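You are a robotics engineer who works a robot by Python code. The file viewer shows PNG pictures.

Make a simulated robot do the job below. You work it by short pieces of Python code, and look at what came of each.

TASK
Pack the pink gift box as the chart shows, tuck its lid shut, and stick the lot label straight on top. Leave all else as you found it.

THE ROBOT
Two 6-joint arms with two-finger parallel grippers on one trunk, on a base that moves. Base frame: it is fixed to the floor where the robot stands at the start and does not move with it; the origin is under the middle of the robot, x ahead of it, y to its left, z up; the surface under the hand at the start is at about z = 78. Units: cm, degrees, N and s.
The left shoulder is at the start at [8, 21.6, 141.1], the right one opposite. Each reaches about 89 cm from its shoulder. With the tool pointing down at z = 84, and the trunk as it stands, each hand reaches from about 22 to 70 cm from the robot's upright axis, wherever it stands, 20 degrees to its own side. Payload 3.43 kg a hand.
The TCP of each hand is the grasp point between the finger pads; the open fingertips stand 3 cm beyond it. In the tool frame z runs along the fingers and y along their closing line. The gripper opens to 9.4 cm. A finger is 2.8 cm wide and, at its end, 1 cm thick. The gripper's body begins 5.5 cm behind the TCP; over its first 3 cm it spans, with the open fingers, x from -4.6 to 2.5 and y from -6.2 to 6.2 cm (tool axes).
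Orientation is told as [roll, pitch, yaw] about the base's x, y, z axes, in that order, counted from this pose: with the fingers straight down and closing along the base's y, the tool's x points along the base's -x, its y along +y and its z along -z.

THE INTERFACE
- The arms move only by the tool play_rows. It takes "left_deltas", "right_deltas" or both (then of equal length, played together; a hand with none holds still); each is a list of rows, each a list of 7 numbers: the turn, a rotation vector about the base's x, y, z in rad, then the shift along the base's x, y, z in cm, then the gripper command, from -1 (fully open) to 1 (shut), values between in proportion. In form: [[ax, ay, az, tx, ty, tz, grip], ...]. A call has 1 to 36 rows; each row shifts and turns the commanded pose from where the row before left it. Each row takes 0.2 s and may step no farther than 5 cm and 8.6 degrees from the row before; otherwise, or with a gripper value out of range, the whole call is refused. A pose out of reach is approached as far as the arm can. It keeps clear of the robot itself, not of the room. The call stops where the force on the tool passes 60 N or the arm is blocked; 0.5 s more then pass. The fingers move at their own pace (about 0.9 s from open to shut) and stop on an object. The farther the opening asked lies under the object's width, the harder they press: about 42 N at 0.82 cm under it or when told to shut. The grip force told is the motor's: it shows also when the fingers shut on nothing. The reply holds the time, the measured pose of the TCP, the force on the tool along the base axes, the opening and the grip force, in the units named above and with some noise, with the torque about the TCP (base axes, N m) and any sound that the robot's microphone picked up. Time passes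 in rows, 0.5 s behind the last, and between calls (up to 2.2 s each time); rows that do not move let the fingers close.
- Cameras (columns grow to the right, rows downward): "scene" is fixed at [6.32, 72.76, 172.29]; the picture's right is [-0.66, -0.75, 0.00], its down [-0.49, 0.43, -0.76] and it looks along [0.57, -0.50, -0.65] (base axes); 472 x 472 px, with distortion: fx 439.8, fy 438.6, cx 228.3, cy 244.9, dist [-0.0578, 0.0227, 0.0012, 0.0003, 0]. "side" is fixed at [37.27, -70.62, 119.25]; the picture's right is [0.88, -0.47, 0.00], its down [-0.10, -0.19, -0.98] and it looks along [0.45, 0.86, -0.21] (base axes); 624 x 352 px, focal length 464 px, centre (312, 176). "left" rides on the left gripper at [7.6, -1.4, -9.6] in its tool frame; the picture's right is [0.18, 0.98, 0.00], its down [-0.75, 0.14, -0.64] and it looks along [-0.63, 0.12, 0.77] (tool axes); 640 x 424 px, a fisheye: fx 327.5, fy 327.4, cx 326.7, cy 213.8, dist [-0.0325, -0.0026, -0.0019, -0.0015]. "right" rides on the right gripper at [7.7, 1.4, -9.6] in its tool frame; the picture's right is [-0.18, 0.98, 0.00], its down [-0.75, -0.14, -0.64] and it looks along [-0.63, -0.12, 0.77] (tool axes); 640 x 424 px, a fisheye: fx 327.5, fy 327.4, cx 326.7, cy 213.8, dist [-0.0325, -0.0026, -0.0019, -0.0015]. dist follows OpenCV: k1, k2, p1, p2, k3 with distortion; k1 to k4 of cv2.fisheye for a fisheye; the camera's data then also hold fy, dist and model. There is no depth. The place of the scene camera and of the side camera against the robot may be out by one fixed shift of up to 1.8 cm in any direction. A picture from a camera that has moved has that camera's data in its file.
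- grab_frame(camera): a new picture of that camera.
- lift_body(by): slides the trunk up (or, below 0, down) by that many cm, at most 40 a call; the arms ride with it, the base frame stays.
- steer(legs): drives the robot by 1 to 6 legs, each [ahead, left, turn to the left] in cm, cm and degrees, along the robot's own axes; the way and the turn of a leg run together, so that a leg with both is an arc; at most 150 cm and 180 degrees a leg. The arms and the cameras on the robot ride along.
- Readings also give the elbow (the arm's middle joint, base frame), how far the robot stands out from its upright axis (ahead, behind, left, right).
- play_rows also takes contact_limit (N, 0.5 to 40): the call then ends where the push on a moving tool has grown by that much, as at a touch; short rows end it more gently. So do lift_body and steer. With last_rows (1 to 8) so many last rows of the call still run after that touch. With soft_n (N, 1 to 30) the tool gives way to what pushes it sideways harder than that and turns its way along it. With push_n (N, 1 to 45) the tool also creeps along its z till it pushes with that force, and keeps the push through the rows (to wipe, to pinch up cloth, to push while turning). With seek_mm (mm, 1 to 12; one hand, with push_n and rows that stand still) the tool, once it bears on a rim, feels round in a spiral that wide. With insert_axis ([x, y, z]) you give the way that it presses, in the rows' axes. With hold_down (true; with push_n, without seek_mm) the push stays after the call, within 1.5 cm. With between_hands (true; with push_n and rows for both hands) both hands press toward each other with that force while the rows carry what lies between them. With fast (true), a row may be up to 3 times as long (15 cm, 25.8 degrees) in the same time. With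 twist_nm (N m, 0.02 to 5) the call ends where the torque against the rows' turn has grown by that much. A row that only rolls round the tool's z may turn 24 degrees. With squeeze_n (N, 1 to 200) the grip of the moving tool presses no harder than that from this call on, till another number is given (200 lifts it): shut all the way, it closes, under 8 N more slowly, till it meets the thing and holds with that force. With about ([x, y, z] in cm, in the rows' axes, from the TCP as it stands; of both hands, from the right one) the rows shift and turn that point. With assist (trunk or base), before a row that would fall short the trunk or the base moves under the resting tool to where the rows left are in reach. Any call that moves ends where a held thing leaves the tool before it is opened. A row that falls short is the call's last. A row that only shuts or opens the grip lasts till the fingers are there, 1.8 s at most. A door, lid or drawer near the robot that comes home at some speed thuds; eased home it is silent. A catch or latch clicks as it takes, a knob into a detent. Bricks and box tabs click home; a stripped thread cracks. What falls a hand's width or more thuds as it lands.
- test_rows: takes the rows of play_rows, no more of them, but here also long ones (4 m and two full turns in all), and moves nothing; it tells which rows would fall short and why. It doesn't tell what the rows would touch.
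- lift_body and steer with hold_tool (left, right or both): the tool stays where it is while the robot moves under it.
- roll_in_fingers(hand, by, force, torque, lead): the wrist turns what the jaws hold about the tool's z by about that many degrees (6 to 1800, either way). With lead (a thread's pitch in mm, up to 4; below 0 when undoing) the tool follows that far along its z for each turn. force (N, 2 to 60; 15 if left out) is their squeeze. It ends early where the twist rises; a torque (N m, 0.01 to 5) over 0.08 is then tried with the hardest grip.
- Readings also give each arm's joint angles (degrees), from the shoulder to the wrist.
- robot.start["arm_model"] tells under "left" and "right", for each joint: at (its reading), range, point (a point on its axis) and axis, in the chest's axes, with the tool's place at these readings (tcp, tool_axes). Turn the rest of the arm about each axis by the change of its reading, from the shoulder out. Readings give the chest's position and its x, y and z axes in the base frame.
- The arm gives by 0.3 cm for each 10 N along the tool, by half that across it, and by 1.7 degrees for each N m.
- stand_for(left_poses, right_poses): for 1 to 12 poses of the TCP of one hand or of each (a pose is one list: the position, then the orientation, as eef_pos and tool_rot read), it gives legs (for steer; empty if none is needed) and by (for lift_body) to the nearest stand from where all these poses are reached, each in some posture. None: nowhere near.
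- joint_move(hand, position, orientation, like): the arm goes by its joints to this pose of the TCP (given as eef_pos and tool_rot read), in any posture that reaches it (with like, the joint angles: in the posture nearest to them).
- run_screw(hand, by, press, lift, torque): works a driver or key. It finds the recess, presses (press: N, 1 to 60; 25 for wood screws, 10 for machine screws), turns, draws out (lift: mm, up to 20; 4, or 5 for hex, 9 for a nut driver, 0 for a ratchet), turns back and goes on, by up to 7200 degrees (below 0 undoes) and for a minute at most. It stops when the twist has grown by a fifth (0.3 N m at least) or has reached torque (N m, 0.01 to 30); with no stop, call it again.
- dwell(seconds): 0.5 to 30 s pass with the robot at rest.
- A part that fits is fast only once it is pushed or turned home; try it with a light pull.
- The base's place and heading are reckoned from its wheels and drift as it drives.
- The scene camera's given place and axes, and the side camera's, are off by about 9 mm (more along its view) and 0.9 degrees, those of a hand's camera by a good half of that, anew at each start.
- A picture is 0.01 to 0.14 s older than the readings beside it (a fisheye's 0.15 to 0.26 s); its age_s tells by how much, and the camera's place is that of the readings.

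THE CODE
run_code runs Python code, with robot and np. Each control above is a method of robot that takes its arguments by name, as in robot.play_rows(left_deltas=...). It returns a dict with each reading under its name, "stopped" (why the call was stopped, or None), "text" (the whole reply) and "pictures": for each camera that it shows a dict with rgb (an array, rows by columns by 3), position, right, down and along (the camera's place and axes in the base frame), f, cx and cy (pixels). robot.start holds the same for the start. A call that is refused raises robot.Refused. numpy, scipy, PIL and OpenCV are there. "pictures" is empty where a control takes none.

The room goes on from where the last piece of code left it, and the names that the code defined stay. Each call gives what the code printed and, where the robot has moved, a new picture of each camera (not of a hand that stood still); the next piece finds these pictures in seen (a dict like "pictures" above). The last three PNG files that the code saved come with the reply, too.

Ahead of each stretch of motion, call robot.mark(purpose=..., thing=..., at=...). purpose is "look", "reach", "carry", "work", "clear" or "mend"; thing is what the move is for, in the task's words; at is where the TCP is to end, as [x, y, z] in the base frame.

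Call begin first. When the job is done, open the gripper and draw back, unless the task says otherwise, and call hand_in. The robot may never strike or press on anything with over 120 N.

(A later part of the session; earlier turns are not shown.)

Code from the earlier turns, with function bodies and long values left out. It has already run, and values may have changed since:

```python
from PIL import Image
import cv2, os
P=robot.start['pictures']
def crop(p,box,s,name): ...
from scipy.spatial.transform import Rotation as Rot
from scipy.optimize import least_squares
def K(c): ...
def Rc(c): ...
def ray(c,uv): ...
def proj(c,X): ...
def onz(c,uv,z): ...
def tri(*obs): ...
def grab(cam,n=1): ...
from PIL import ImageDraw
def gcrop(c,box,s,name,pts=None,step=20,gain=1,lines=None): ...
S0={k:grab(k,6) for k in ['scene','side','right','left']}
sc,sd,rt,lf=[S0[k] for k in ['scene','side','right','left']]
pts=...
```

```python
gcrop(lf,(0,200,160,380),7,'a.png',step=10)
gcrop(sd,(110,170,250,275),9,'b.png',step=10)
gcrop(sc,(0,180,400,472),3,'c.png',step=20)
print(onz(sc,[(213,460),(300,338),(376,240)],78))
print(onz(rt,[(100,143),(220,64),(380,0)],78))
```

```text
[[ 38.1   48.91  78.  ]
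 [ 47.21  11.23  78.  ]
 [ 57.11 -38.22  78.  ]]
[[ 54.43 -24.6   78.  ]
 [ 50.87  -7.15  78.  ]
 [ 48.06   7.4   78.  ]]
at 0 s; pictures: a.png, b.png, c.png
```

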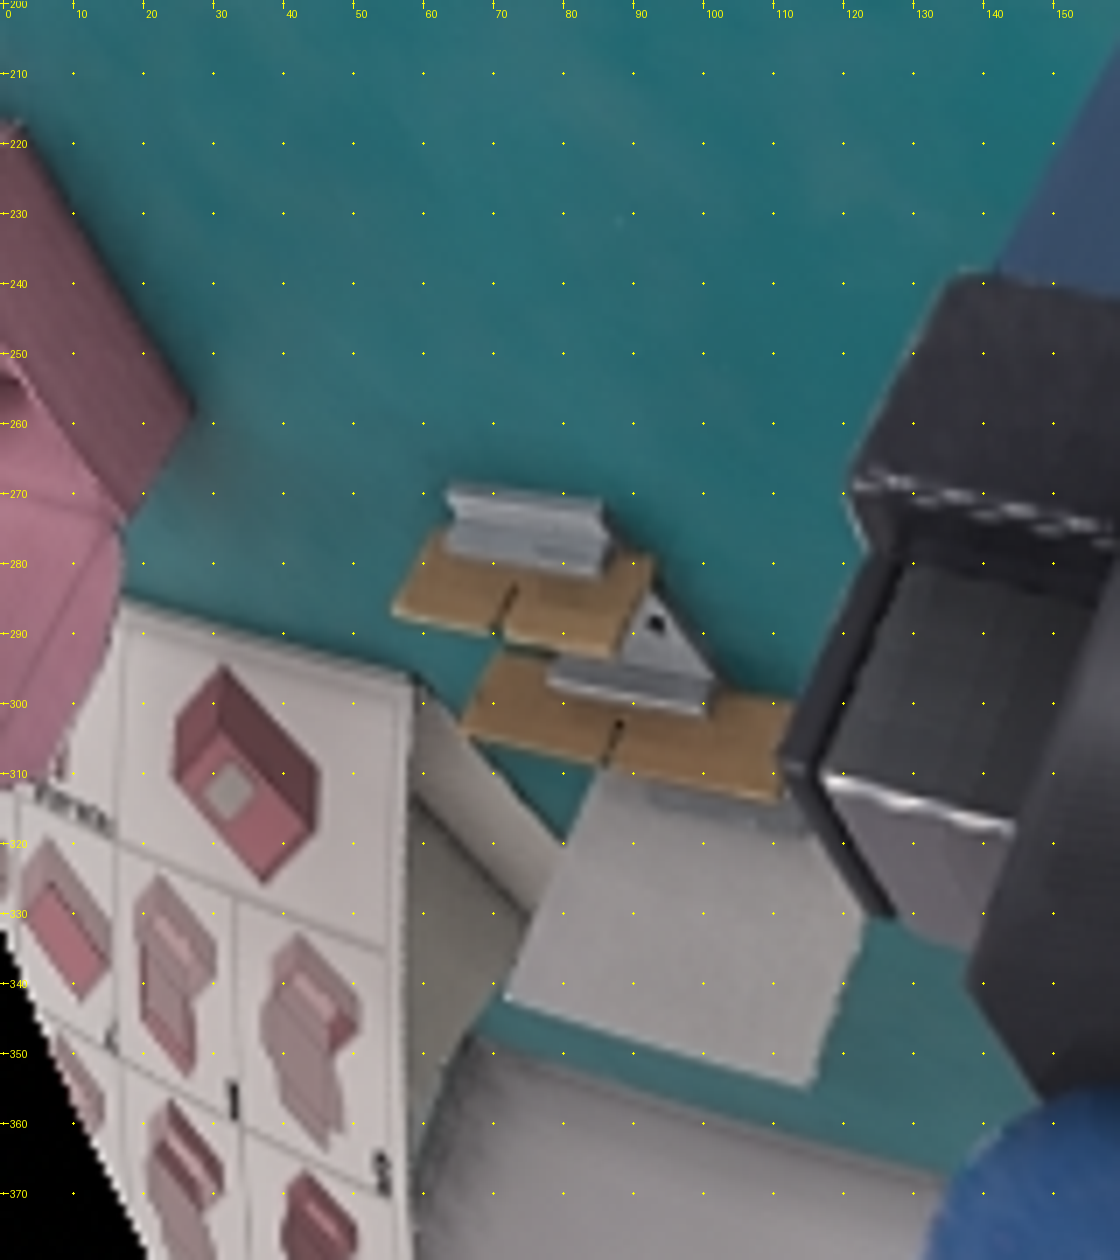

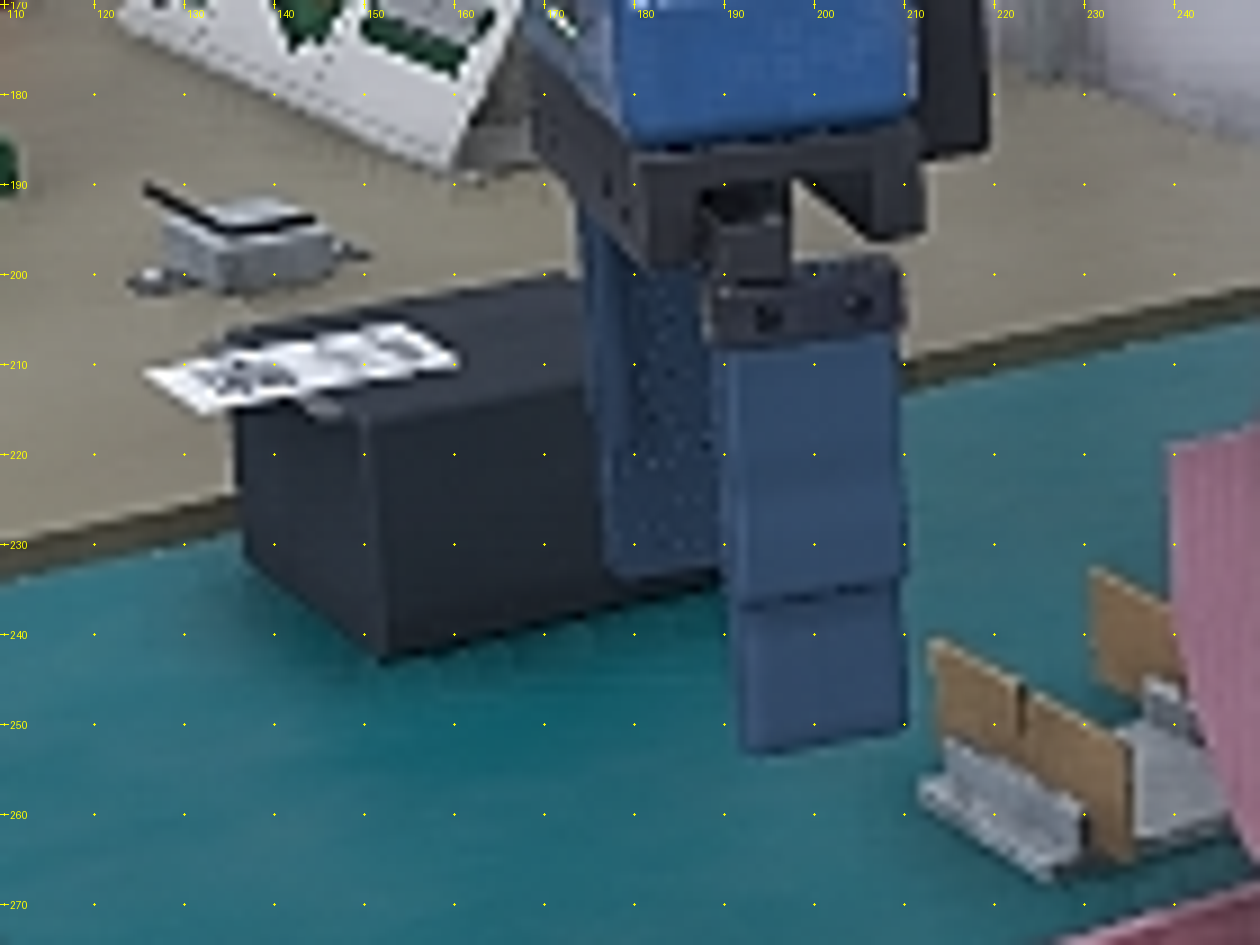

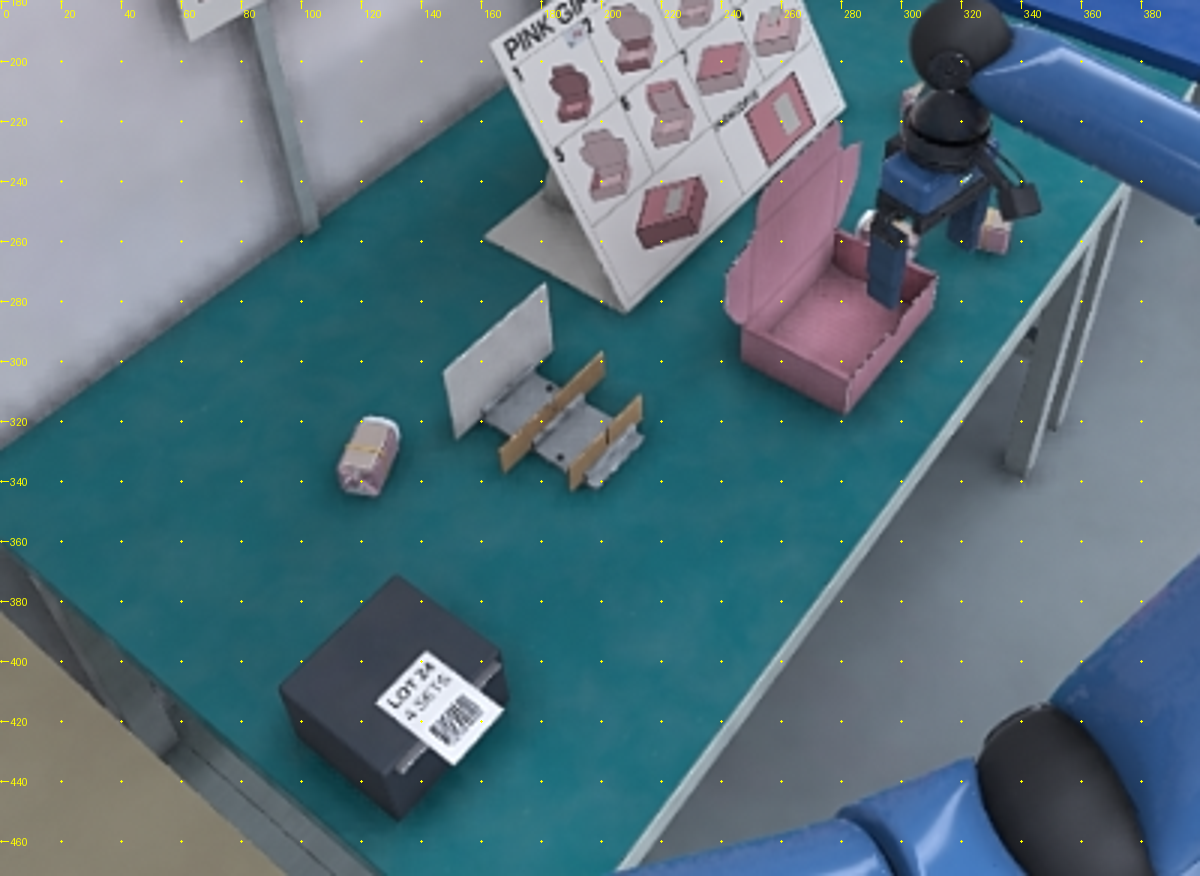

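```python
def adj(c,p):
    c=dict(c); R=Rot.from_rotvec(p[3:]).as_matrix()
    c['position']=np.array(c['position'])+p[:3]
    for k in('right','down','along'): c[k]=R@np.array(c[k])
    return c
obs={k:{'side':a,'scene':b,'right':c} for k,(a,b,c) in pts.items()}
obs.update({
'sTL':dict(scene=(188.7,335.5),right=(600,174),left=(87.5,293.2),side=(213,240.7)),
'sTR':dict(scene=(213.2,311),right=(537,197),left=(55.5,286.8),side=(235,252.5)),
'sBL':dict(scene=(190,343.3),right=(586.5,159),left=(93,279)),
'sBR':dict(scene=(213.7,319),right=(524.5,180),side=(235.3,265)),
'lTL':dict(scene=(165.8,329.8),right=(604,206),left=(111,314),side=(231,232.7)),
'lTR':dict(scene=(200.3,296.3),right=(530,235.5),left=(65.3,304.3)),
'lBL':dict(scene=(167.7,337.3),right=(592.5,191)),
'lBR':dict(scene=(201,304.5),right=(520,218.5)),
'pTL':dict(scene=(147.3,303.7),right=(613,267),left=(114.7,354.5)),
'pTR':dict(scene=(181.2,273.3),left=(71.5,342)),
'pBL':dict(scene=(151.7,326),right=(584.5,222)),
'LabFL':dict(scene=(124.5,414),side=(154,205.3)),'LabFR':dict(scene=(141.6,396.2),side=(160.5,209.8)),
'LabNR':dict(scene=(167.6,416),side=(132,215.5)),'LabNL':dict(scene=(150.8,434.7),side=(125.5,211)),
'dT':dict(scene=(166,396),side=(149.8,216.3)),'dBR':dict(scene=(169.5,412.5),side=(152,243)),'dBL':dict(scene=(132.3,453.3),side=(136.5,231)),
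'chart':dict(scene=(208,284),left=(59,296)),
'BLb':dict(scene=(246.8,299.5),left=(27.5,258)),
'wingL':dict(scene=(241.5,270.5),side=(239.3,219)),'wingR':dict(scene=(286.5,227.2),side=(313.5,251.5)),
'lidTL':dict(scene=(251,257),side=(250.5,215.5)),'lidTR':dict(scene=(279.5,229.5),side=(297.5,234)),
})
known=[('side',(52.7,-3.8,93.54),(192.3,253.2)),('side',(55.5,-3.8,93.54),(210,250.7)),('side',(52.7,6.6,93.54),(178,233.5)),
('scene',(55.5,7.6,93.54),(288.8,276.5)),('scene',(52.7,7.6,93.54),(296.5,282.5)),('scene',(52.7,-2.8,93.54),(323,263.3))]
cams=['scene','side','right','left']; names=list(obs)
X0=np.array([tri(*[(S0[c],uv) for c,uv in obs[n].items()])[0] for n in names])
sig={'scene':(1.0,.009),'side':(1.0,.009),'right':(.3,.005),'left':(.3,.005)}
def res(p):
    C={c:adj(S0[c],p[6*i:6*i+6]) for i,c in enumerate(cams)}; X=p[25:].reshape(-1,3); zt=p[24]; r=[]
    for n,x in zip(names,X):
        for c,uv in obs[n].items(): r+=list((proj(C[c],x)-uv)/.6)
        if n in('FLb','FRb','dBR','dBL','BLb'): r.append((x[2]-zt)/.1)
    for c,x,uv in known: r+=list((proj(C[c],x)-uv)/1.0)
    for i,c in enumerate(cams): r+=list(p[6*i:6*i+3]/sig[c][0])+list(p[6*i+3:6*i+6]/sig[c][1])
    r.append((zt-78)/.5)
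    return np.array(r)
s=least_squares(res,np.r_[np.zeros(24),78,X0.ravel()],loss='soft_l1')
CP={c:s.x[6*i:6*i+6] for i,c in enumerate(cams)}
for c in cams: print(c,CP[c][:3],np.degrees(CP[c][3:]))
print('zt',s.x[24],np.sqrt(np.mean(s.fun**2)))
W=dict(zip(names,s.x[25:].reshape(-1,3)))
for n in names: print(n,W[n])
for a,b in[('FLt','FRt'),('FLt','BLt'),('FRt','BRt'),('sTL','sTR'),('lTL','lTR'),('pTL','pTR'),('pTL','pBL'),('LabFL','LabFR'),('LabFR','LabNR'),('LabFL','LabNL')]:
    d=W[b]-W[a]; print(a,b,np.linalg.norm(d).round(2),np.degrees(np.arctan2(d[1],d[0])).round(1))
```

```text
scene [ 0.74 -0.27  0.2 ] [ 0.   -0.32 -0.94]
side [ 0.49 -0.47  0.48] [ 0.32 -0.11 -0.07]
right [-0.26  0.07 -0.02] [-0.01  0.19  0.33]
left [-0.12 -0.13  0.31] [-0.35 -0.27 -0.23]
zt 78.00405414299728 0.557467277075858
FLt [55.84  8.45 82.77]
FLb [55.81  8.43 78.01]
FRt [59.07 -8.04 82.85]
FRb [59.19 -8.05 78.02]
BLt [67.2  10.77 82.8 ]
BRt [70.51 -5.76 82.85]
sTL [65.96 32.76 81.63]
sTR [67.94 22.81 81.68]
sBL [65.79 32.65 78.51]
sBR [67.85 22.75 78.54]
lTL [71.44 36.07 81.65]
lTR [73.28 22.91 82.29]
lBL [71.24 35.91 78.57]
lBR [73.09 22.77 79.43]
pTL [77.36 36.83 87.57]
pTR [80.36 23.46 87.46]
pBL [77.27 36.82 78.45]
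LabFL [56.59 57.45 85.36]
LabFR [57.53 52.38 85.35]
LabNR [50.13 50.9  85.17]
LabNL [49.14 55.92 85.2 ]
dT [54.13 48.33 85.11]
dBR [54.09 48.27 77.98]
dBL [51.86 59.91 78.01]
chart [79.48 14.83 77.89]
BLb [67.14 10.8  78.  ]
wingL [66.29 13.9  92.13]
wingR [70.89 -8.76 92.17]
lidTL [67.1   9.69 93.85]
lidTR [70.06 -4.61 94.  ]
FLt FRt 16.8 -78.9
FLt BLt 11.59 11.5
FRt BRt 11.67 11.3
sTL sTR 10.14 -78.7
lTL lTR 13.3 -82.0
pTL pTR 13.7 -77.3
pTL pBL 9.11 -172.7
LabFL LabFR 5.16 -79.5
LabFR LabNR 7.54 -168.7
LabFL LabNL 7.61 -168.3
at 0 s; pictures: none, as the robot has not moved
```

```python
AM=robot.start['arm_model']
def fk(h,q,full=False):
    m=AM[h]; R=np.eye(3); t=np.zeros(3); P=[]
    for i in range(7):
        p=np.array(m['point'][i]); P.append(R@p+t)
        if i==2: continue
        a=np.array(m['axis'][i]); a=a/np.linalg.norm(a)
        Ri=Rot.from_rotvec(a*np.radians(q[i]-m['at'][i])).as_matrix()
        t=R@(p-Ri@p)+t; R=R@Ri
    o=(R@np.array(m['tcp'])+t, R@np.array(m['tool_axes']).T)
    return o+(np.array(P),) if full else o
IDX=[0,1,3,4,5,6]
def ik(h,p,R,q0,chest=(np.array([0.13,0.03,141.14]),np.eye(3))):
    pc=chest[1].T@(np.array(p)-chest[0]); Rl=chest[1].T@R
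    rg=np.array(AM[h]['range'])[IDX]; q=np.array(q0,float)
    def f(x):
        q[IDX]=x; a,b=fk(h,q); return np.r_[a-pc,20*Rot.from_matrix(b@Rl.T).as_rotvec()]
    s=least_squares(f,np.clip(np.array(q0,float)[IDX],rg[:,0]+.01,rg[:,1]-.01),bounds=(rg[:,0],rg[:,1]),max_nfev=60)
    q[IDX]=s.x; return q.copy(),float(np.linalg.norm(s.fun))
R0=np.diag([-1.,1,-1])
def Rtool(rpy): return Rot.from_euler('xyz',rpy,degrees=True).as_matrix()@R0
def rpy(R): return Rot.from_matrix(R@R0.T).as_euler('xyz',degrees=True)
def Rz(a): return Rot.from_euler('z',a,degrees=True).as_matrix()
def Rax(ax,a): ax=np.array(ax,float); return Rot.from_rotvec(ax/np.linalg.norm(ax)*np.radians(a)).as_matrix()
TH=11.4; RT=Rz(TH)
toT=lambda X:np.array(X,float)@RT
toW=lambda X:np.array(X,float)@RT.T
for n in names: print(n,toT(W[n]),end='; ')
C0={c:adj(S0[c],CP[c]) for c in cams}
print()
print('b1',toT(onz(C0['scene'],[(121,320.5),(129,321.5),(113.8,335),(123,336.5)],81.7)),toT(onz(C0['scene'],[(125,344.7),(115,343.5)],78)))
print('b3',toT(onz(C0['right'],[(132,187),(167,215.5),(155,228),(122,202)],81.7)),toT(onz(C0['right'],[(143,170),(177,198)],78)))
print('b4',toT(onz(C0['right'],[(133,290)],80)))
print('b2',toT(onz(C0['side'],[(299,353),(322,342),(284.5,344)],78)),toT(onz(C0['side'],[(298,335.5),(321,325),(311,317),(288,326.5)],81.7)))
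gcrop(S0['side'],(375,255,460,340),12,'a.png',step=10)
gcrop(S0['side'],(100,60,240,260),6,'b.png',step=10)
gcrop(S0['side'],(400,55,480,125),12,'c.png',step=10)
```

```text
FLt [56.41 -2.75 82.77]; FLb [56.37 -2.77 78.01]; FRt [ 56.31 -19.56  82.85]; FRb [ 56.43 -19.59  78.02]; BLt [68.   -2.72 82.8 ]; BRt [ 67.98 -19.58  82.85]; sTL [71.13 19.07 81.63]; sTR [71.11  8.93 81.68]; sBL [70.95 19.   78.51]; sBR [71.01  8.89 78.54]; lTL [77.15 21.24 81.65]; lTR [76.36  7.98 82.29]; lBL [76.93 21.12 78.57]; lBR [76.15  7.88 79.43]; pTL [83.11 20.81 87.57]; pTR [83.41  7.11 87.46]; pBL [83.03 20.82 78.45]; LabFL [66.82 45.14 85.36]; LabFR [66.75 39.98 85.35]; LabNR [59.2  39.99 85.17]; LabNL [59.22 45.1  85.2 ]; dT [62.61 36.68 85.11]; dBR [62.56 36.62 77.98]; dBL [62.68 48.48 78.01]; chart [80.84 -1.17 77.89]; BLb [67.95 -2.68 78.  ]; wingL [67.73  0.53 92.13]; wingR [ 67.76 -22.59  92.17]; lidTL [67.69 -3.77 93.85]; lidTR [ 67.76 -18.37  94.  ]; 
b1 [[88.84 25.95 81.7 ]
 [86.87 24.93 81.7 ]
 [86.81 30.42 81.7 ]
 [84.53 29.35 81.7 ]] [[84.72 29.27 78.  ]
 [87.14 30.57 78.  ]]
b3 [[ 53.98 -30.83  81.7 ]
 [ 58.74 -29.29  81.7 ]
 [ 59.62 -32.09  81.7 ]
 [ 54.94 -33.65  81.7 ]] [[ 54.01 -31.43  78.  ]
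 [ 59.05 -29.75  78.  ]]
b4 [ 69.42 -48.3   80.  ]
b2 [[ 62.11 -25.98  78.  ]
 [ 66.83 -25.92  78.  ]
 [ 61.82 -22.56  78.  ]] [[ 61.28 -26.84  81.7 ]
 [ 65.91 -26.73  81.7 ]
 [ 66.26 -23.81  81.7 ]
 [ 61.65 -23.81  81.7 ]]
at 0 s; pictures: a.png, b.png, c.png
```

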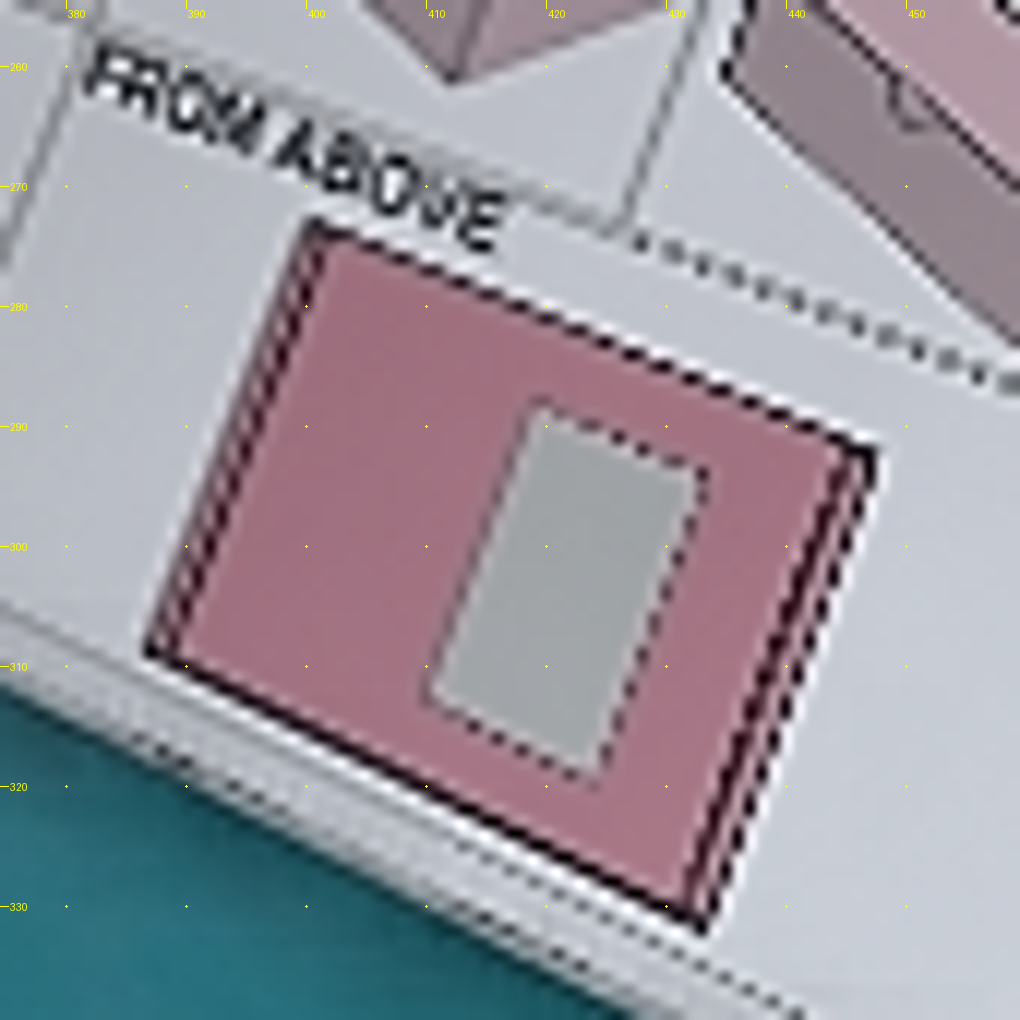

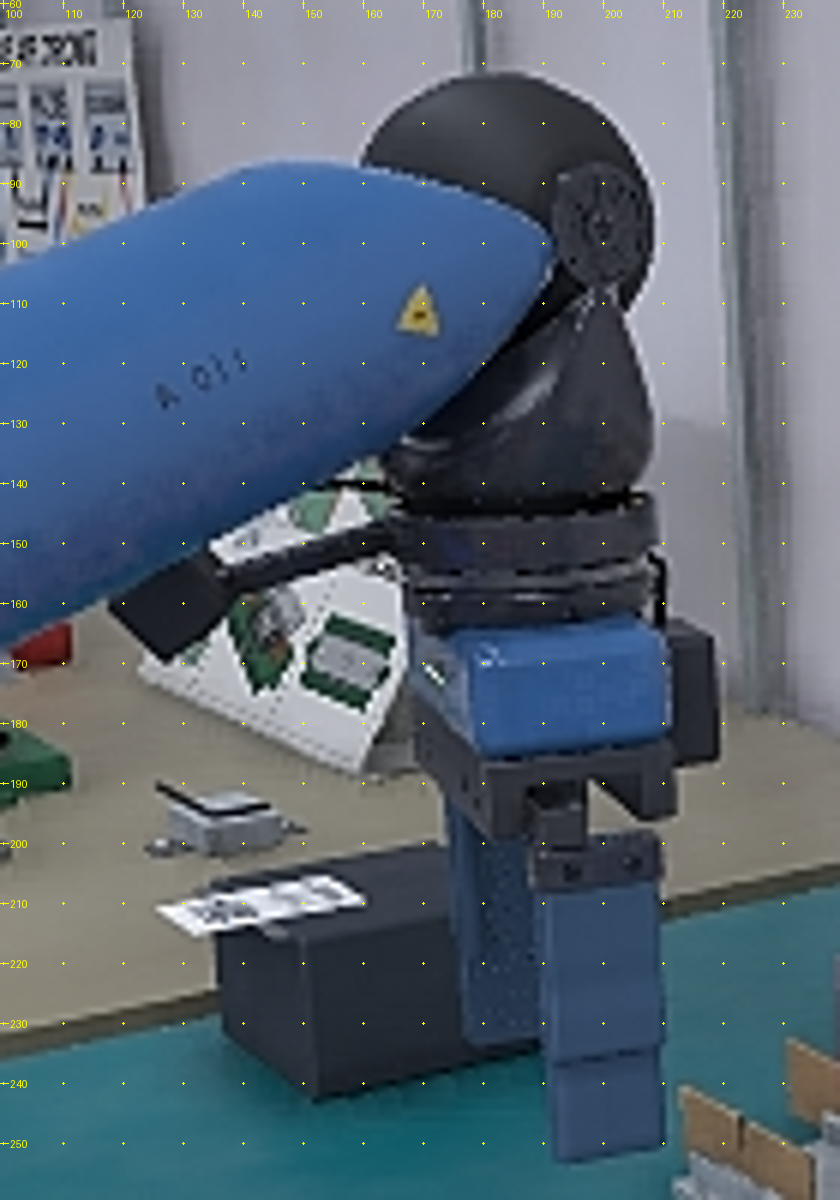

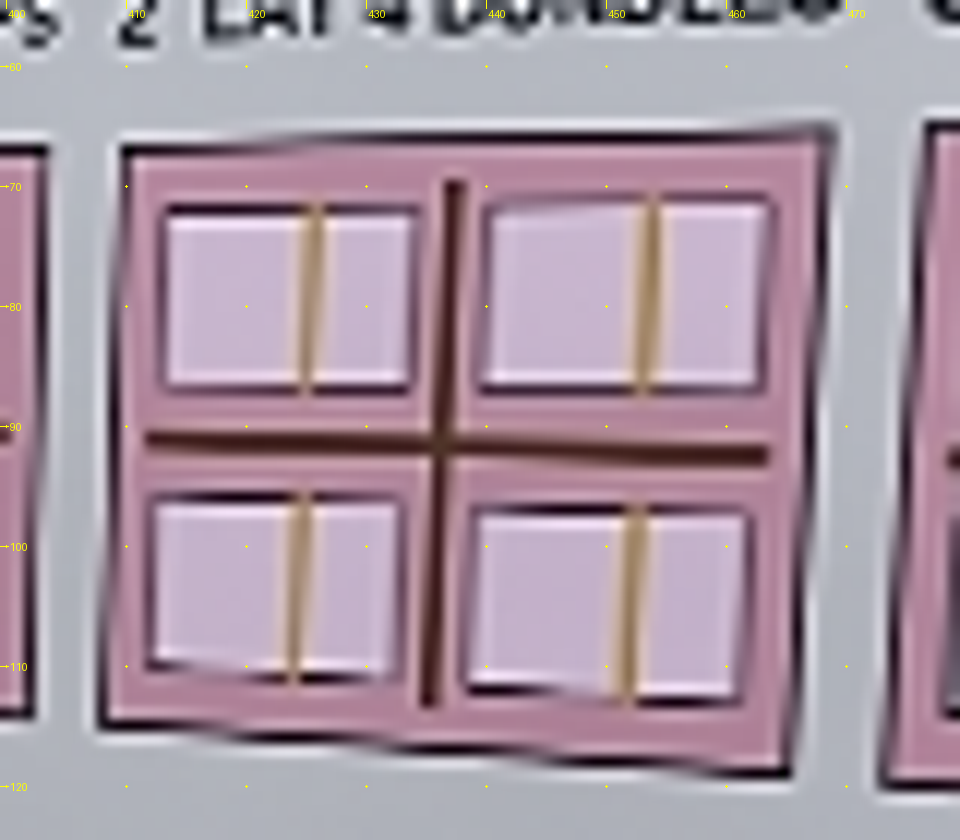

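```python
H=cv2.getPerspectiveTransform(np.float32([(400,273),(447.5,292),(433.3,332),(386.7,309)]),np.float32([(-8.4,5.8),(8.4,5.8),(8.4,-5.8),(-8.4,-5.8)]))
L=cv2.perspectiveTransform(np.float32([[(419,288),(433.3,293.7),(424,319.7),(409.7,312.7)]]),H)[0]; print(L,L.mean(0))
H=cv2.getPerspectiveTransform(np.float32([(409.8,67),(469,65.3),(465,119),(408,114.5)]),np.float32([(-7.8,5.65),(7.8,5.65),(7.8,-5.65),(-7.8,-5.65)]))
print(cv2.perspectiveTransform(np.float32([[(440,71.5),(463.7,71),(463,87),(439.5,87),(453.5,79),(411.7,91),(463.5,92.5),(437.4,69.5),(435.2,113.5)]]),H)[0])
def frame(z,y=None,x=None):
    z=np.array(z,float); z/=np.linalg.norm(z)
    if y is not None:
        y=np.array(y,float); y=y-z*(y@z); y/=np.linalg.norm(y); x=np.cross(y,z)
    else:
        x=np.array(x,float); x=x-z*(x@z); x/=np.linalg.norm(x); y=np.cross(z,x)
    return np.c_[x,y,z]
cs=lambda a:np.cos(np.radians(a)); sn=lambda a:np.sin(np.radians(a))
QL=robot.start['left_joint angles']; QR=robot.start['right_joint angles']
def ikall(h,p,R,chest,n=10,seed=0):
    rs=np.random.RandomState(seed); rg=np.array(AM[h]['range']); out=[]
    for i in range(n):
        q0=np.array(QL if h=='left' else QR) if i==0 else rs.uniform(rg[:,0],rg[:,1])*.8
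        q,e=ik(h,p,R,q0,chest)
        if e<.05 and not any(np.abs(q-o).max()<3 for o in out): out.append(q)
    return out
ch=(np.array([19,0,136.]),np.eye(3))
tests={'Llong':('left',(77.15,21.5,82.6),frame((0,-cs(45),-sn(45)),x=(0,-1,1))),
'Rshort':('right',(71.1,10.3,82.6),frame((0,sn(25),-cs(25)),x=(0,-1,0))),
'Rbox':('right',(58.5,-11.15,82.2),frame((sn(25),0,-cs(25)),x=(-1,0,0))),
'Lb1':('left',(86.5,27.5,82),frame((0,0,-1),x=(-1,0,0))),
'Rb4':('right',(70,-48,82),frame((0,0,-1),x=(-1,0,0))),
'Llabel':('left',(57.5,42.5,85.3),frame((1,0,0),x=(0,1,0))),
'Llabel2':('left',(57.5,42.5,85.3),frame((1,0,0),x=(0,-1,0))),
'Llabelbox':('left',(57,-14,85),frame((cs(10),0,-sn(10)),x=(0,1,0))),
'Lpad':('left',(83.2,22,85.8),frame((0,-cs(10),-sn(10)),x=(0,0,1))),
}
for k,(h,p,R) in tests.items(): print(k,ikall(h,p,R,ch))
```

```text
[[-0.44  3.8 ]
 [ 4.5   3.86]
 [ 4.51 -3.87]
 [-0.54 -3.82]] [ 2.01 -0.01]
[[ 0.73  4.49]
 [ 6.65  4.5 ]
 [ 6.76  1.16]
 [ 0.83  1.09]
 [ 4.3   2.84]
 [-6.95  0.04]
 [ 6.97  0.  ]
 [ 0.01  4.93]
 [ 0.07 -4.93]]
Llong [array([ 16.06,  30.82,   0.  ,  48.16,  42.9 , -93.27,  70.87]), array([  16.07,   30.86,    0.  ,   48.07, -137.11,   93.24, -109.17])]
Rshort [array([-27.75,  23.85,   0.  ,  67.05,  22.36, -79.5 , -64.15]), array([ -27.74,   23.89,    0.  ,   66.98, -157.64,   79.47,  115.82])]
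Rbox [array([-24.53, -16.65,   0.  , 114.27, -10.47, -74.89,  25.23])]
Lb1 []
Rb4 [array([ 31.55,  24.85,   0.  ,  67.88,  -0.01, -92.73, -31.55])]
Llabel [array([ 64.46, -13.98,   0.  ,  83.31, -80.44,  66.21, -22.68]), array([ 64.44, -14.01,   0.  ,  83.38,  99.56, -66.19, 157.35])]
Llabel2 [array([ 64.44, -14.  ,   0.  ,  83.36,  99.56, -66.19, -22.66]), array([ 64.46, -13.98,   0.  ,  83.3 , -80.44,  66.21, 157.31])]
Llabelbox [array([ -74.55,    5.51,    0.  ,   69.61,   96.05,   72.64, -167.4 ]), array([-74.53,   5.49,   0.  ,  69.62, -83.95, -72.63,  12.61])]
Lpad []
at 0 s; pictures: none, as the robot has not moved
```

```python
from scipy.interpolate import PchipInterpolator
from scipy.spatial.transform import Slerp
ST=dict(robot.start)
def upd(r,show=True):
    for k,v in r.items():
        if k not in('pictures',): ST[k]=v
    if show:
        print('t',r.get('t'),'stopped:',r.get('stopped'))
        for h in('left','right'):
            p,R=pose(h); print(' ',h,'T',toT(p),'rpyT',rpy(RT.T@R),'w',ST[h+'_width'],'gf',ST[h+'_grip_force'],'F_T',toT(ST[h+'_wrist_force']),'q',np.round(ST[h+'_joint angles']).astype(int))
        std=('t:','left_','right_','trunk','robot x','stands','chest')
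        ex=[l for l in r['text'].split('\n') if l.strip() and not l.startswith(std)]
        if ex: print('  TEXT:',' | '.join(ex))
    return r
def pose(h): return np.array(ST[h+'_eef_pos'],float),Rtool(ST[h+'_tool_rot'])
def poseT(h):
    p,R=pose(h); return toT(p),RT.T@R
G={'left':-1.,'right':-1.}
gw=lambda w:float(np.clip(1-2*w/9.4,-1,1))
def curve(h,wps,start=None):
    # wps: (p,R,grip) in the bench frame; None keeps the last
    p,R=start if start is not None else poseT(h); P=[p];Rs=[R];Gs=[G[h]]
    for w in wps:
        w=tuple(w)+(None,)*(3-len(w))
        P.append(P[-1] if w[0] is None else np.array(w[0],float)); Rs.append(Rs[-1] if w[1] is None else w[1]); Gs.append(Gs[-1] if w[2] is None else w[2])
    d=[max(np.linalg.norm(P[i+1]-P[i])/4.5,np.degrees(Rot.from_matrix(Rs[i+1]@Rs[i].T).magnitude())/7.8,.3) for i in range(len(P)-1)]
    s=np.r_[0,np.cumsum(d)]; L=s[-1]; s/=L
    fp=PchipInterpolator(s,np.array(P)); fr=Slerp(s,Rot.from_matrix(Rs))
    return (lambda t:(fp(t),fr(t).as_matrix(),np.interp(t,s,Gs))),L
def ease(n):
    k=min(3,max(1,n//3)); w=np.array([min(1,(i+1)/(k+1),(n-i)/(k+1)) for i in range(n)]); return np.clip(np.r_[0,np.cumsum(w)]/w.sum(),0,1)
def mkrows(f,n):
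    p,R,g=f(ease(n)); rows=[]
    for i in range(n):
        rows.append([float(x) for x in np.r_[toW(Rot.from_matrix(R[i+1]@R[i].T).as_rotvec()),toW(p[i+1]-p[i]),g[i+1]]])
    return rows
def plan(left=None,right=None,n=None,vmax=4.8):
    cv={h:curve(h,w) for h,w in(('left',left),('right',right)) if w}
    n=n or int(np.ceil(max(c[1] for c in cv.values())))+1
    while True:
        out={h+'_deltas':mkrows(c[0],n) for h,c in cv.items()}
        A=np.concatenate(list(out.values()))
        if np.linalg.norm(A[:,3:6],axis=1).max()<vmax and np.degrees(np.linalg.norm(A[:,:3],axis=1)).max()<8.5: return out
        n+=1
def play(rows,hold=0,show=True,**kw):
    rows={k:v+[[0,0,0,0,0,0,v[-1][6]]]*hold for k,v in rows.items()}
    n=len(next(iter(rows.values()))); m=-(-n//36); step=-(-n//m)
    for i in range(0,n,step):
        part={k:v[i:i+step] for k,v in rows.items()}
        r=robot.play_rows(**part,**kw)
        for k,v in part.items(): G[k[:-7]]=v[-1][6]
        upd(r,show)
        if r['stopped']: break
    return r
def test(rows):
    n=len(next(iter(rows.values())))
    if n>36:
        rr={}
        for k,v in rows.items():
            o=[]
            for i in range(0,n,2):
                a=np.array(v[i:i+2]); R=Rot.identity()
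                for x in a: R=Rot.from_rotvec(x[:3])*R
                o.append([float(x) for x in np.r_[R.as_rotvec(),a[:,3:6].sum(0),a[-1,6]]])
            rr[k]=o
        rows=rr
    print(n,'rows:',robot.test_rows(**rows)['text'])
def chestT(): return toT(ST['chest position']),RT.T@np.array(ST['chest axes']).T
def mark(purpose,thing,atT): robot.mark(purpose=purpose,thing=thing,at=[round(float(x),1) for x in toW(atT)])
STAND=np.array([22,3,0.])
RLl=frame((0,-1,-1),x=(0,-1,1)); RRs=frame((0,0,-1),x=(0,1,0))
ch=(STAND+[0,0,141.14],np.eye(3))
for k,(h,p,R) in {'Rpre':('right',(71.1,17,91),RRs),'R':('right',(71.1,17,82.8),RRs),'Lpre':('left',(76,40,97),RLl),'L':('left',(77.15,21.5,82.6),RLl),'Rbox':('right',(59.1,-11.15,82.5),R0),'Rbox2':('right',(59.1,-11.15,88),R0)}.items(): print(k,ikall(h,p,R,ch,4))
# same poses, as they lie before the drive
pre=lambda p,R:(toT(np.array(p)-STAND+[.13,0,0]),RT.T@R)
rows=plan(left=[pre((76,40,97),RLl)+(gw(4.5),)],right=[pre((71.1,17,92),RRs)+(gw(4.5),)])
test(rows)
print(onz(lf,[(55,3),(90,9),(130,0)],25),onz(lf,[(55,3),(90,9),(130,0)],10))
```

```text
Rpre [array([-40.86,  32.15,   0.  ,  62.79,   0.  , -94.95, 130.86])]
R [array([-40.86,  35.87,   0.  ,  41.26,   0.  , -77.15, 130.86])]
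Lpre []
L [array([ 13.63,  26.44,   0.  ,  45.69,  43.51, -86.67,  67.9 ]), array([  13.65,   26.49,    0.  ,   45.59, -136.5 ,   86.64, -112.15])]
Rbox [array([-14.31,  -8.77,   0.  , 102.23,  -0.  , -93.48,  14.31])]
Rbox2 [array([ -14.31,   -8.5 ,    0.  ,  111.86,   -0.  , -103.37,   14.31])]
15 rows: left hand would fall short: row 4, 5, 6, 7, 8, 9, 10, 11, 12, 13, 14, 15 (row 4: joint 5 at its end (1 is at the shoulder); short by 2.4 cm and 6.0 degrees; the last pose is in reach with the trunk moved by 5.0 cm; with assist the robot looks for a place from which the rows are in reach)
[[ 19.46 -16.17  25.  ]
 [ 24.5    0.73  25.  ]
 [ 23.64  15.84  25.  ]] [[ 19.47 -31.69  10.  ]
 [ 25.44 -11.66  10.  ]
 [ 24.43   6.24  10.  ]]
at 0 s; pictures: scene, side
```

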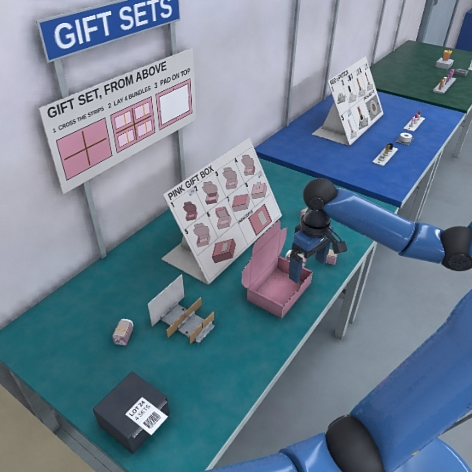

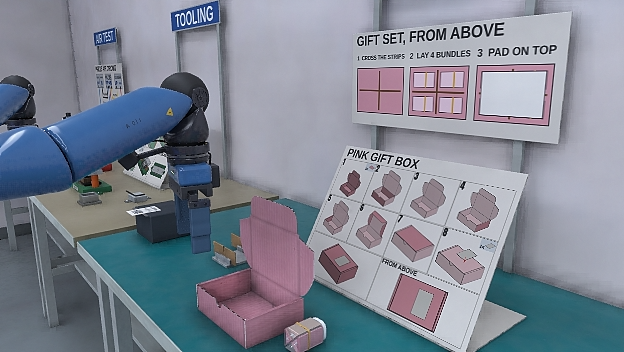

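```python
RLp=frame((.3,-.5,-.8),x=(-.3,-1,1))
rows=plan(left=[pre((73,39,92),RLp)+(gw(4.5),)],right=[pre((71.1,17,92),RRs)+(gw(4.5),)])
test(rows)
def simq(h,wps,q0=None,n=12,start=None,ch=None):
    f,L=curve(h,wps,start); q=np.array(ST[h+'_joint angles'] if q0 is None else q0,float); ch=ch or chestT()
    for t in np.linspace(0,1,n+1):
        p,R,g=f(t); q,e=ik(h,p,R,q,ch); print(h[0],p.round(1),q.round(0),'ERR %.1f'%e if e>.05 else '')
    return q
simq('left',[pre((73,39,92),RLp)],n=6)
```

```text
14 rows: left hand would fall short: row 5, 6, 7, 8, 9, 10 (row 5: joint 5 at its end (1 is at the shoulder); short by 3.8 cm and 9.0 degrees; another posture of the arm reaches the last pose; with assist the robot looks for a place from which the rows are in reach)
l [40.2 62.5 96.6] [  68.   27.    0.   81.    0. -108.  -68.] 
l [43.  56.3 95.8] [  62.   25.    0.   83.    3. -114.  -47.] 
l [45.8 50.1 95.1] [  57.   23.    0.   84.    8. -115.  -26.] ERR 1.0
l [48.7 43.9 94.3] [  52.   20.    0.   84.   16. -115.   -3.] ERR 1.2
l [51.5 37.6 93.5] [  46.   19.    0.   85.   24. -115.   19.] 
l [54.4 31.4 92.8] [  40.   17.    0.   85.   31. -109.   40.] 
l [57.2 25.2 92. ] [  34.   14.    0.   85.   37. -100.   60.]
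at 0 s; pictures: scene, side
```

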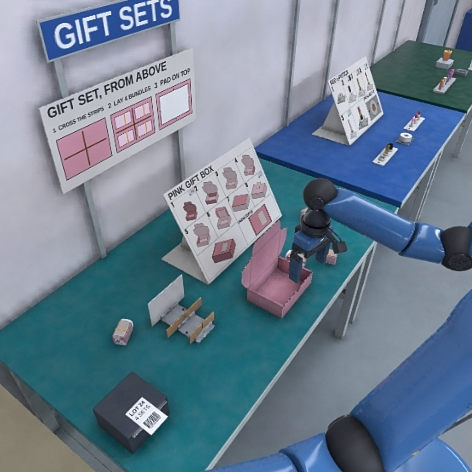

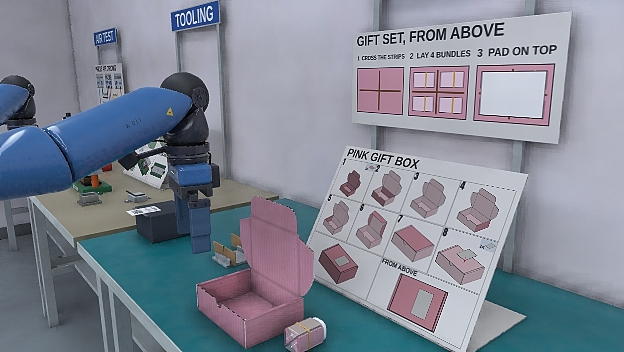

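```python
mid=(toT((42,53,94)),RT.T@frame((.25,-.08,-.96),x=(-1,-1,0)),gw(7))
rows=plan(left=[mid,pre((73,39,92),RLp)+(gw(4.5),)],right=[pre((71.1,17,92),RRs)+(gw(4.5),)])
t=robot.test_rows(**rows); print(t['text'])
if 'short' not in t['text']:
    mark('reach','the strips',(71.1,17,92))
    r=play(rows)
```

```text
every row is in reach
t 3.4 stopped: None
  left T [57.22 25.07 91.85] rpyT [-22.1  29.1  69.7] w 4.51 gf 0.1 F_T [ 0.1  -0.02  0.5 ] q [ 34  14   0  85  36 -99  59]
  right T [51.13  4.12 91.99] rpyT [   0.1   -0.2 -101.4] w 4.49 gf 0.0 F_T [ 0.45 -0.29  0.1 ] q [-41  32   0  64   0 -97 131]
  TEXT: left joints allow a turn about the tool's z of: [230.0, -110.0] | right joints allow a turn about the tool's z of: [40.0, -300.0]
at 3 s; pictures: scene, right, left, side
```

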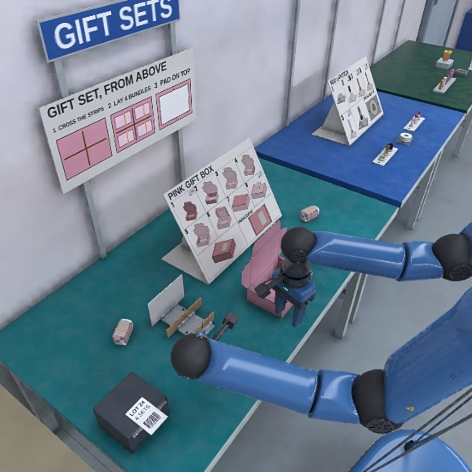

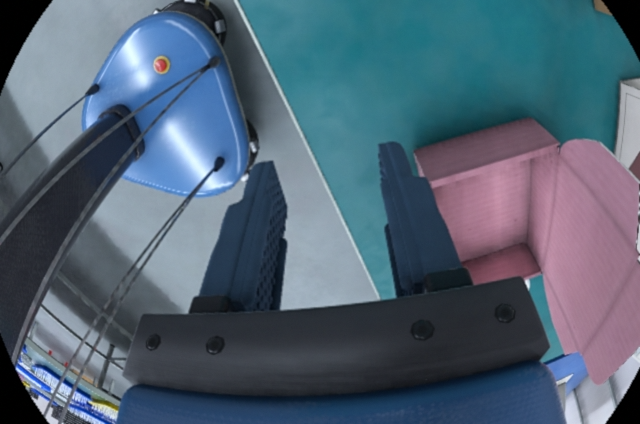

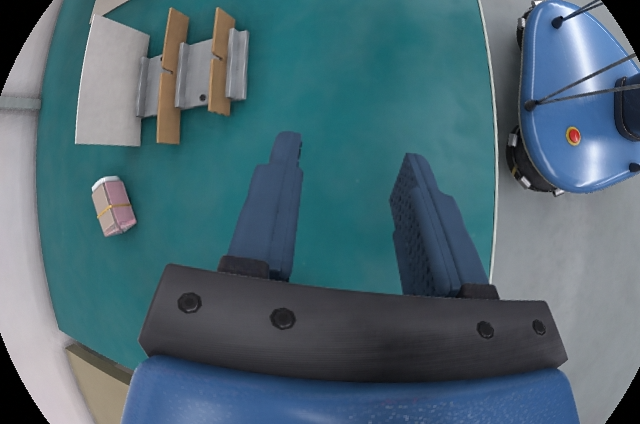

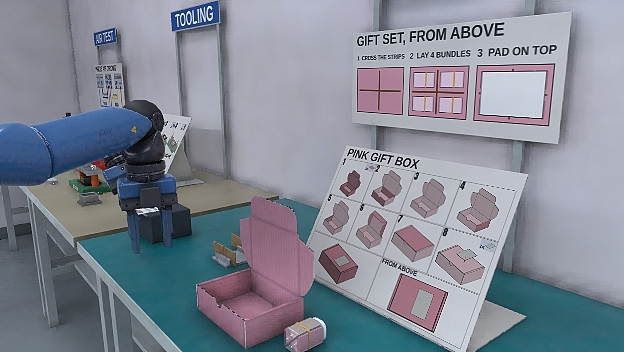

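```python
def snap(cs_=('scene','side','right','left'),n=4):
    return {k:grab(k,n) for k in cs_}
S1=snap()
mark('reach','the strips',(71.1,17,92))
r=upd(robot.steer(legs=[[21.5,5.2,11.4]]))
print(ST['robot x, y, heading'],chestT(),ST['stands out'])
S2=snap()
gcrop(S2['right'],(160,20,500,300),3.6,'a.png')
gcrop(S2['left'],(100,0,500,300),3,'b.png')
```

```text
t 6.1 stopped: None
  left T [73.58 38.94 91.9 ] rpyT [-22.   29.3  81. ] w 4.51 gf 0.1 F_T [-0.22 -0.06 -0.1 ] q [  34   14    0   85   37 -100   59]
  right T [71.55 16.85 92.05] rpyT [  0.1  -0.2 -90.1] w 4.49 gf 0.0 F_T [0.41 0.02 0.5 ] q [-41  32   0  64   0 -97 131]
[21.05, 7.76, 10.9] (array([ 22.27,   3.04, 141.16]), array([[ 1.,  0., -0.],
       [-0.,  1., -0.],
       [ 0.,  0.,  1.]])) [55.3, 37.1, 52.9, 34.8]
at 6 s; pictures: scene, right, left, side, a.png, b.png
```

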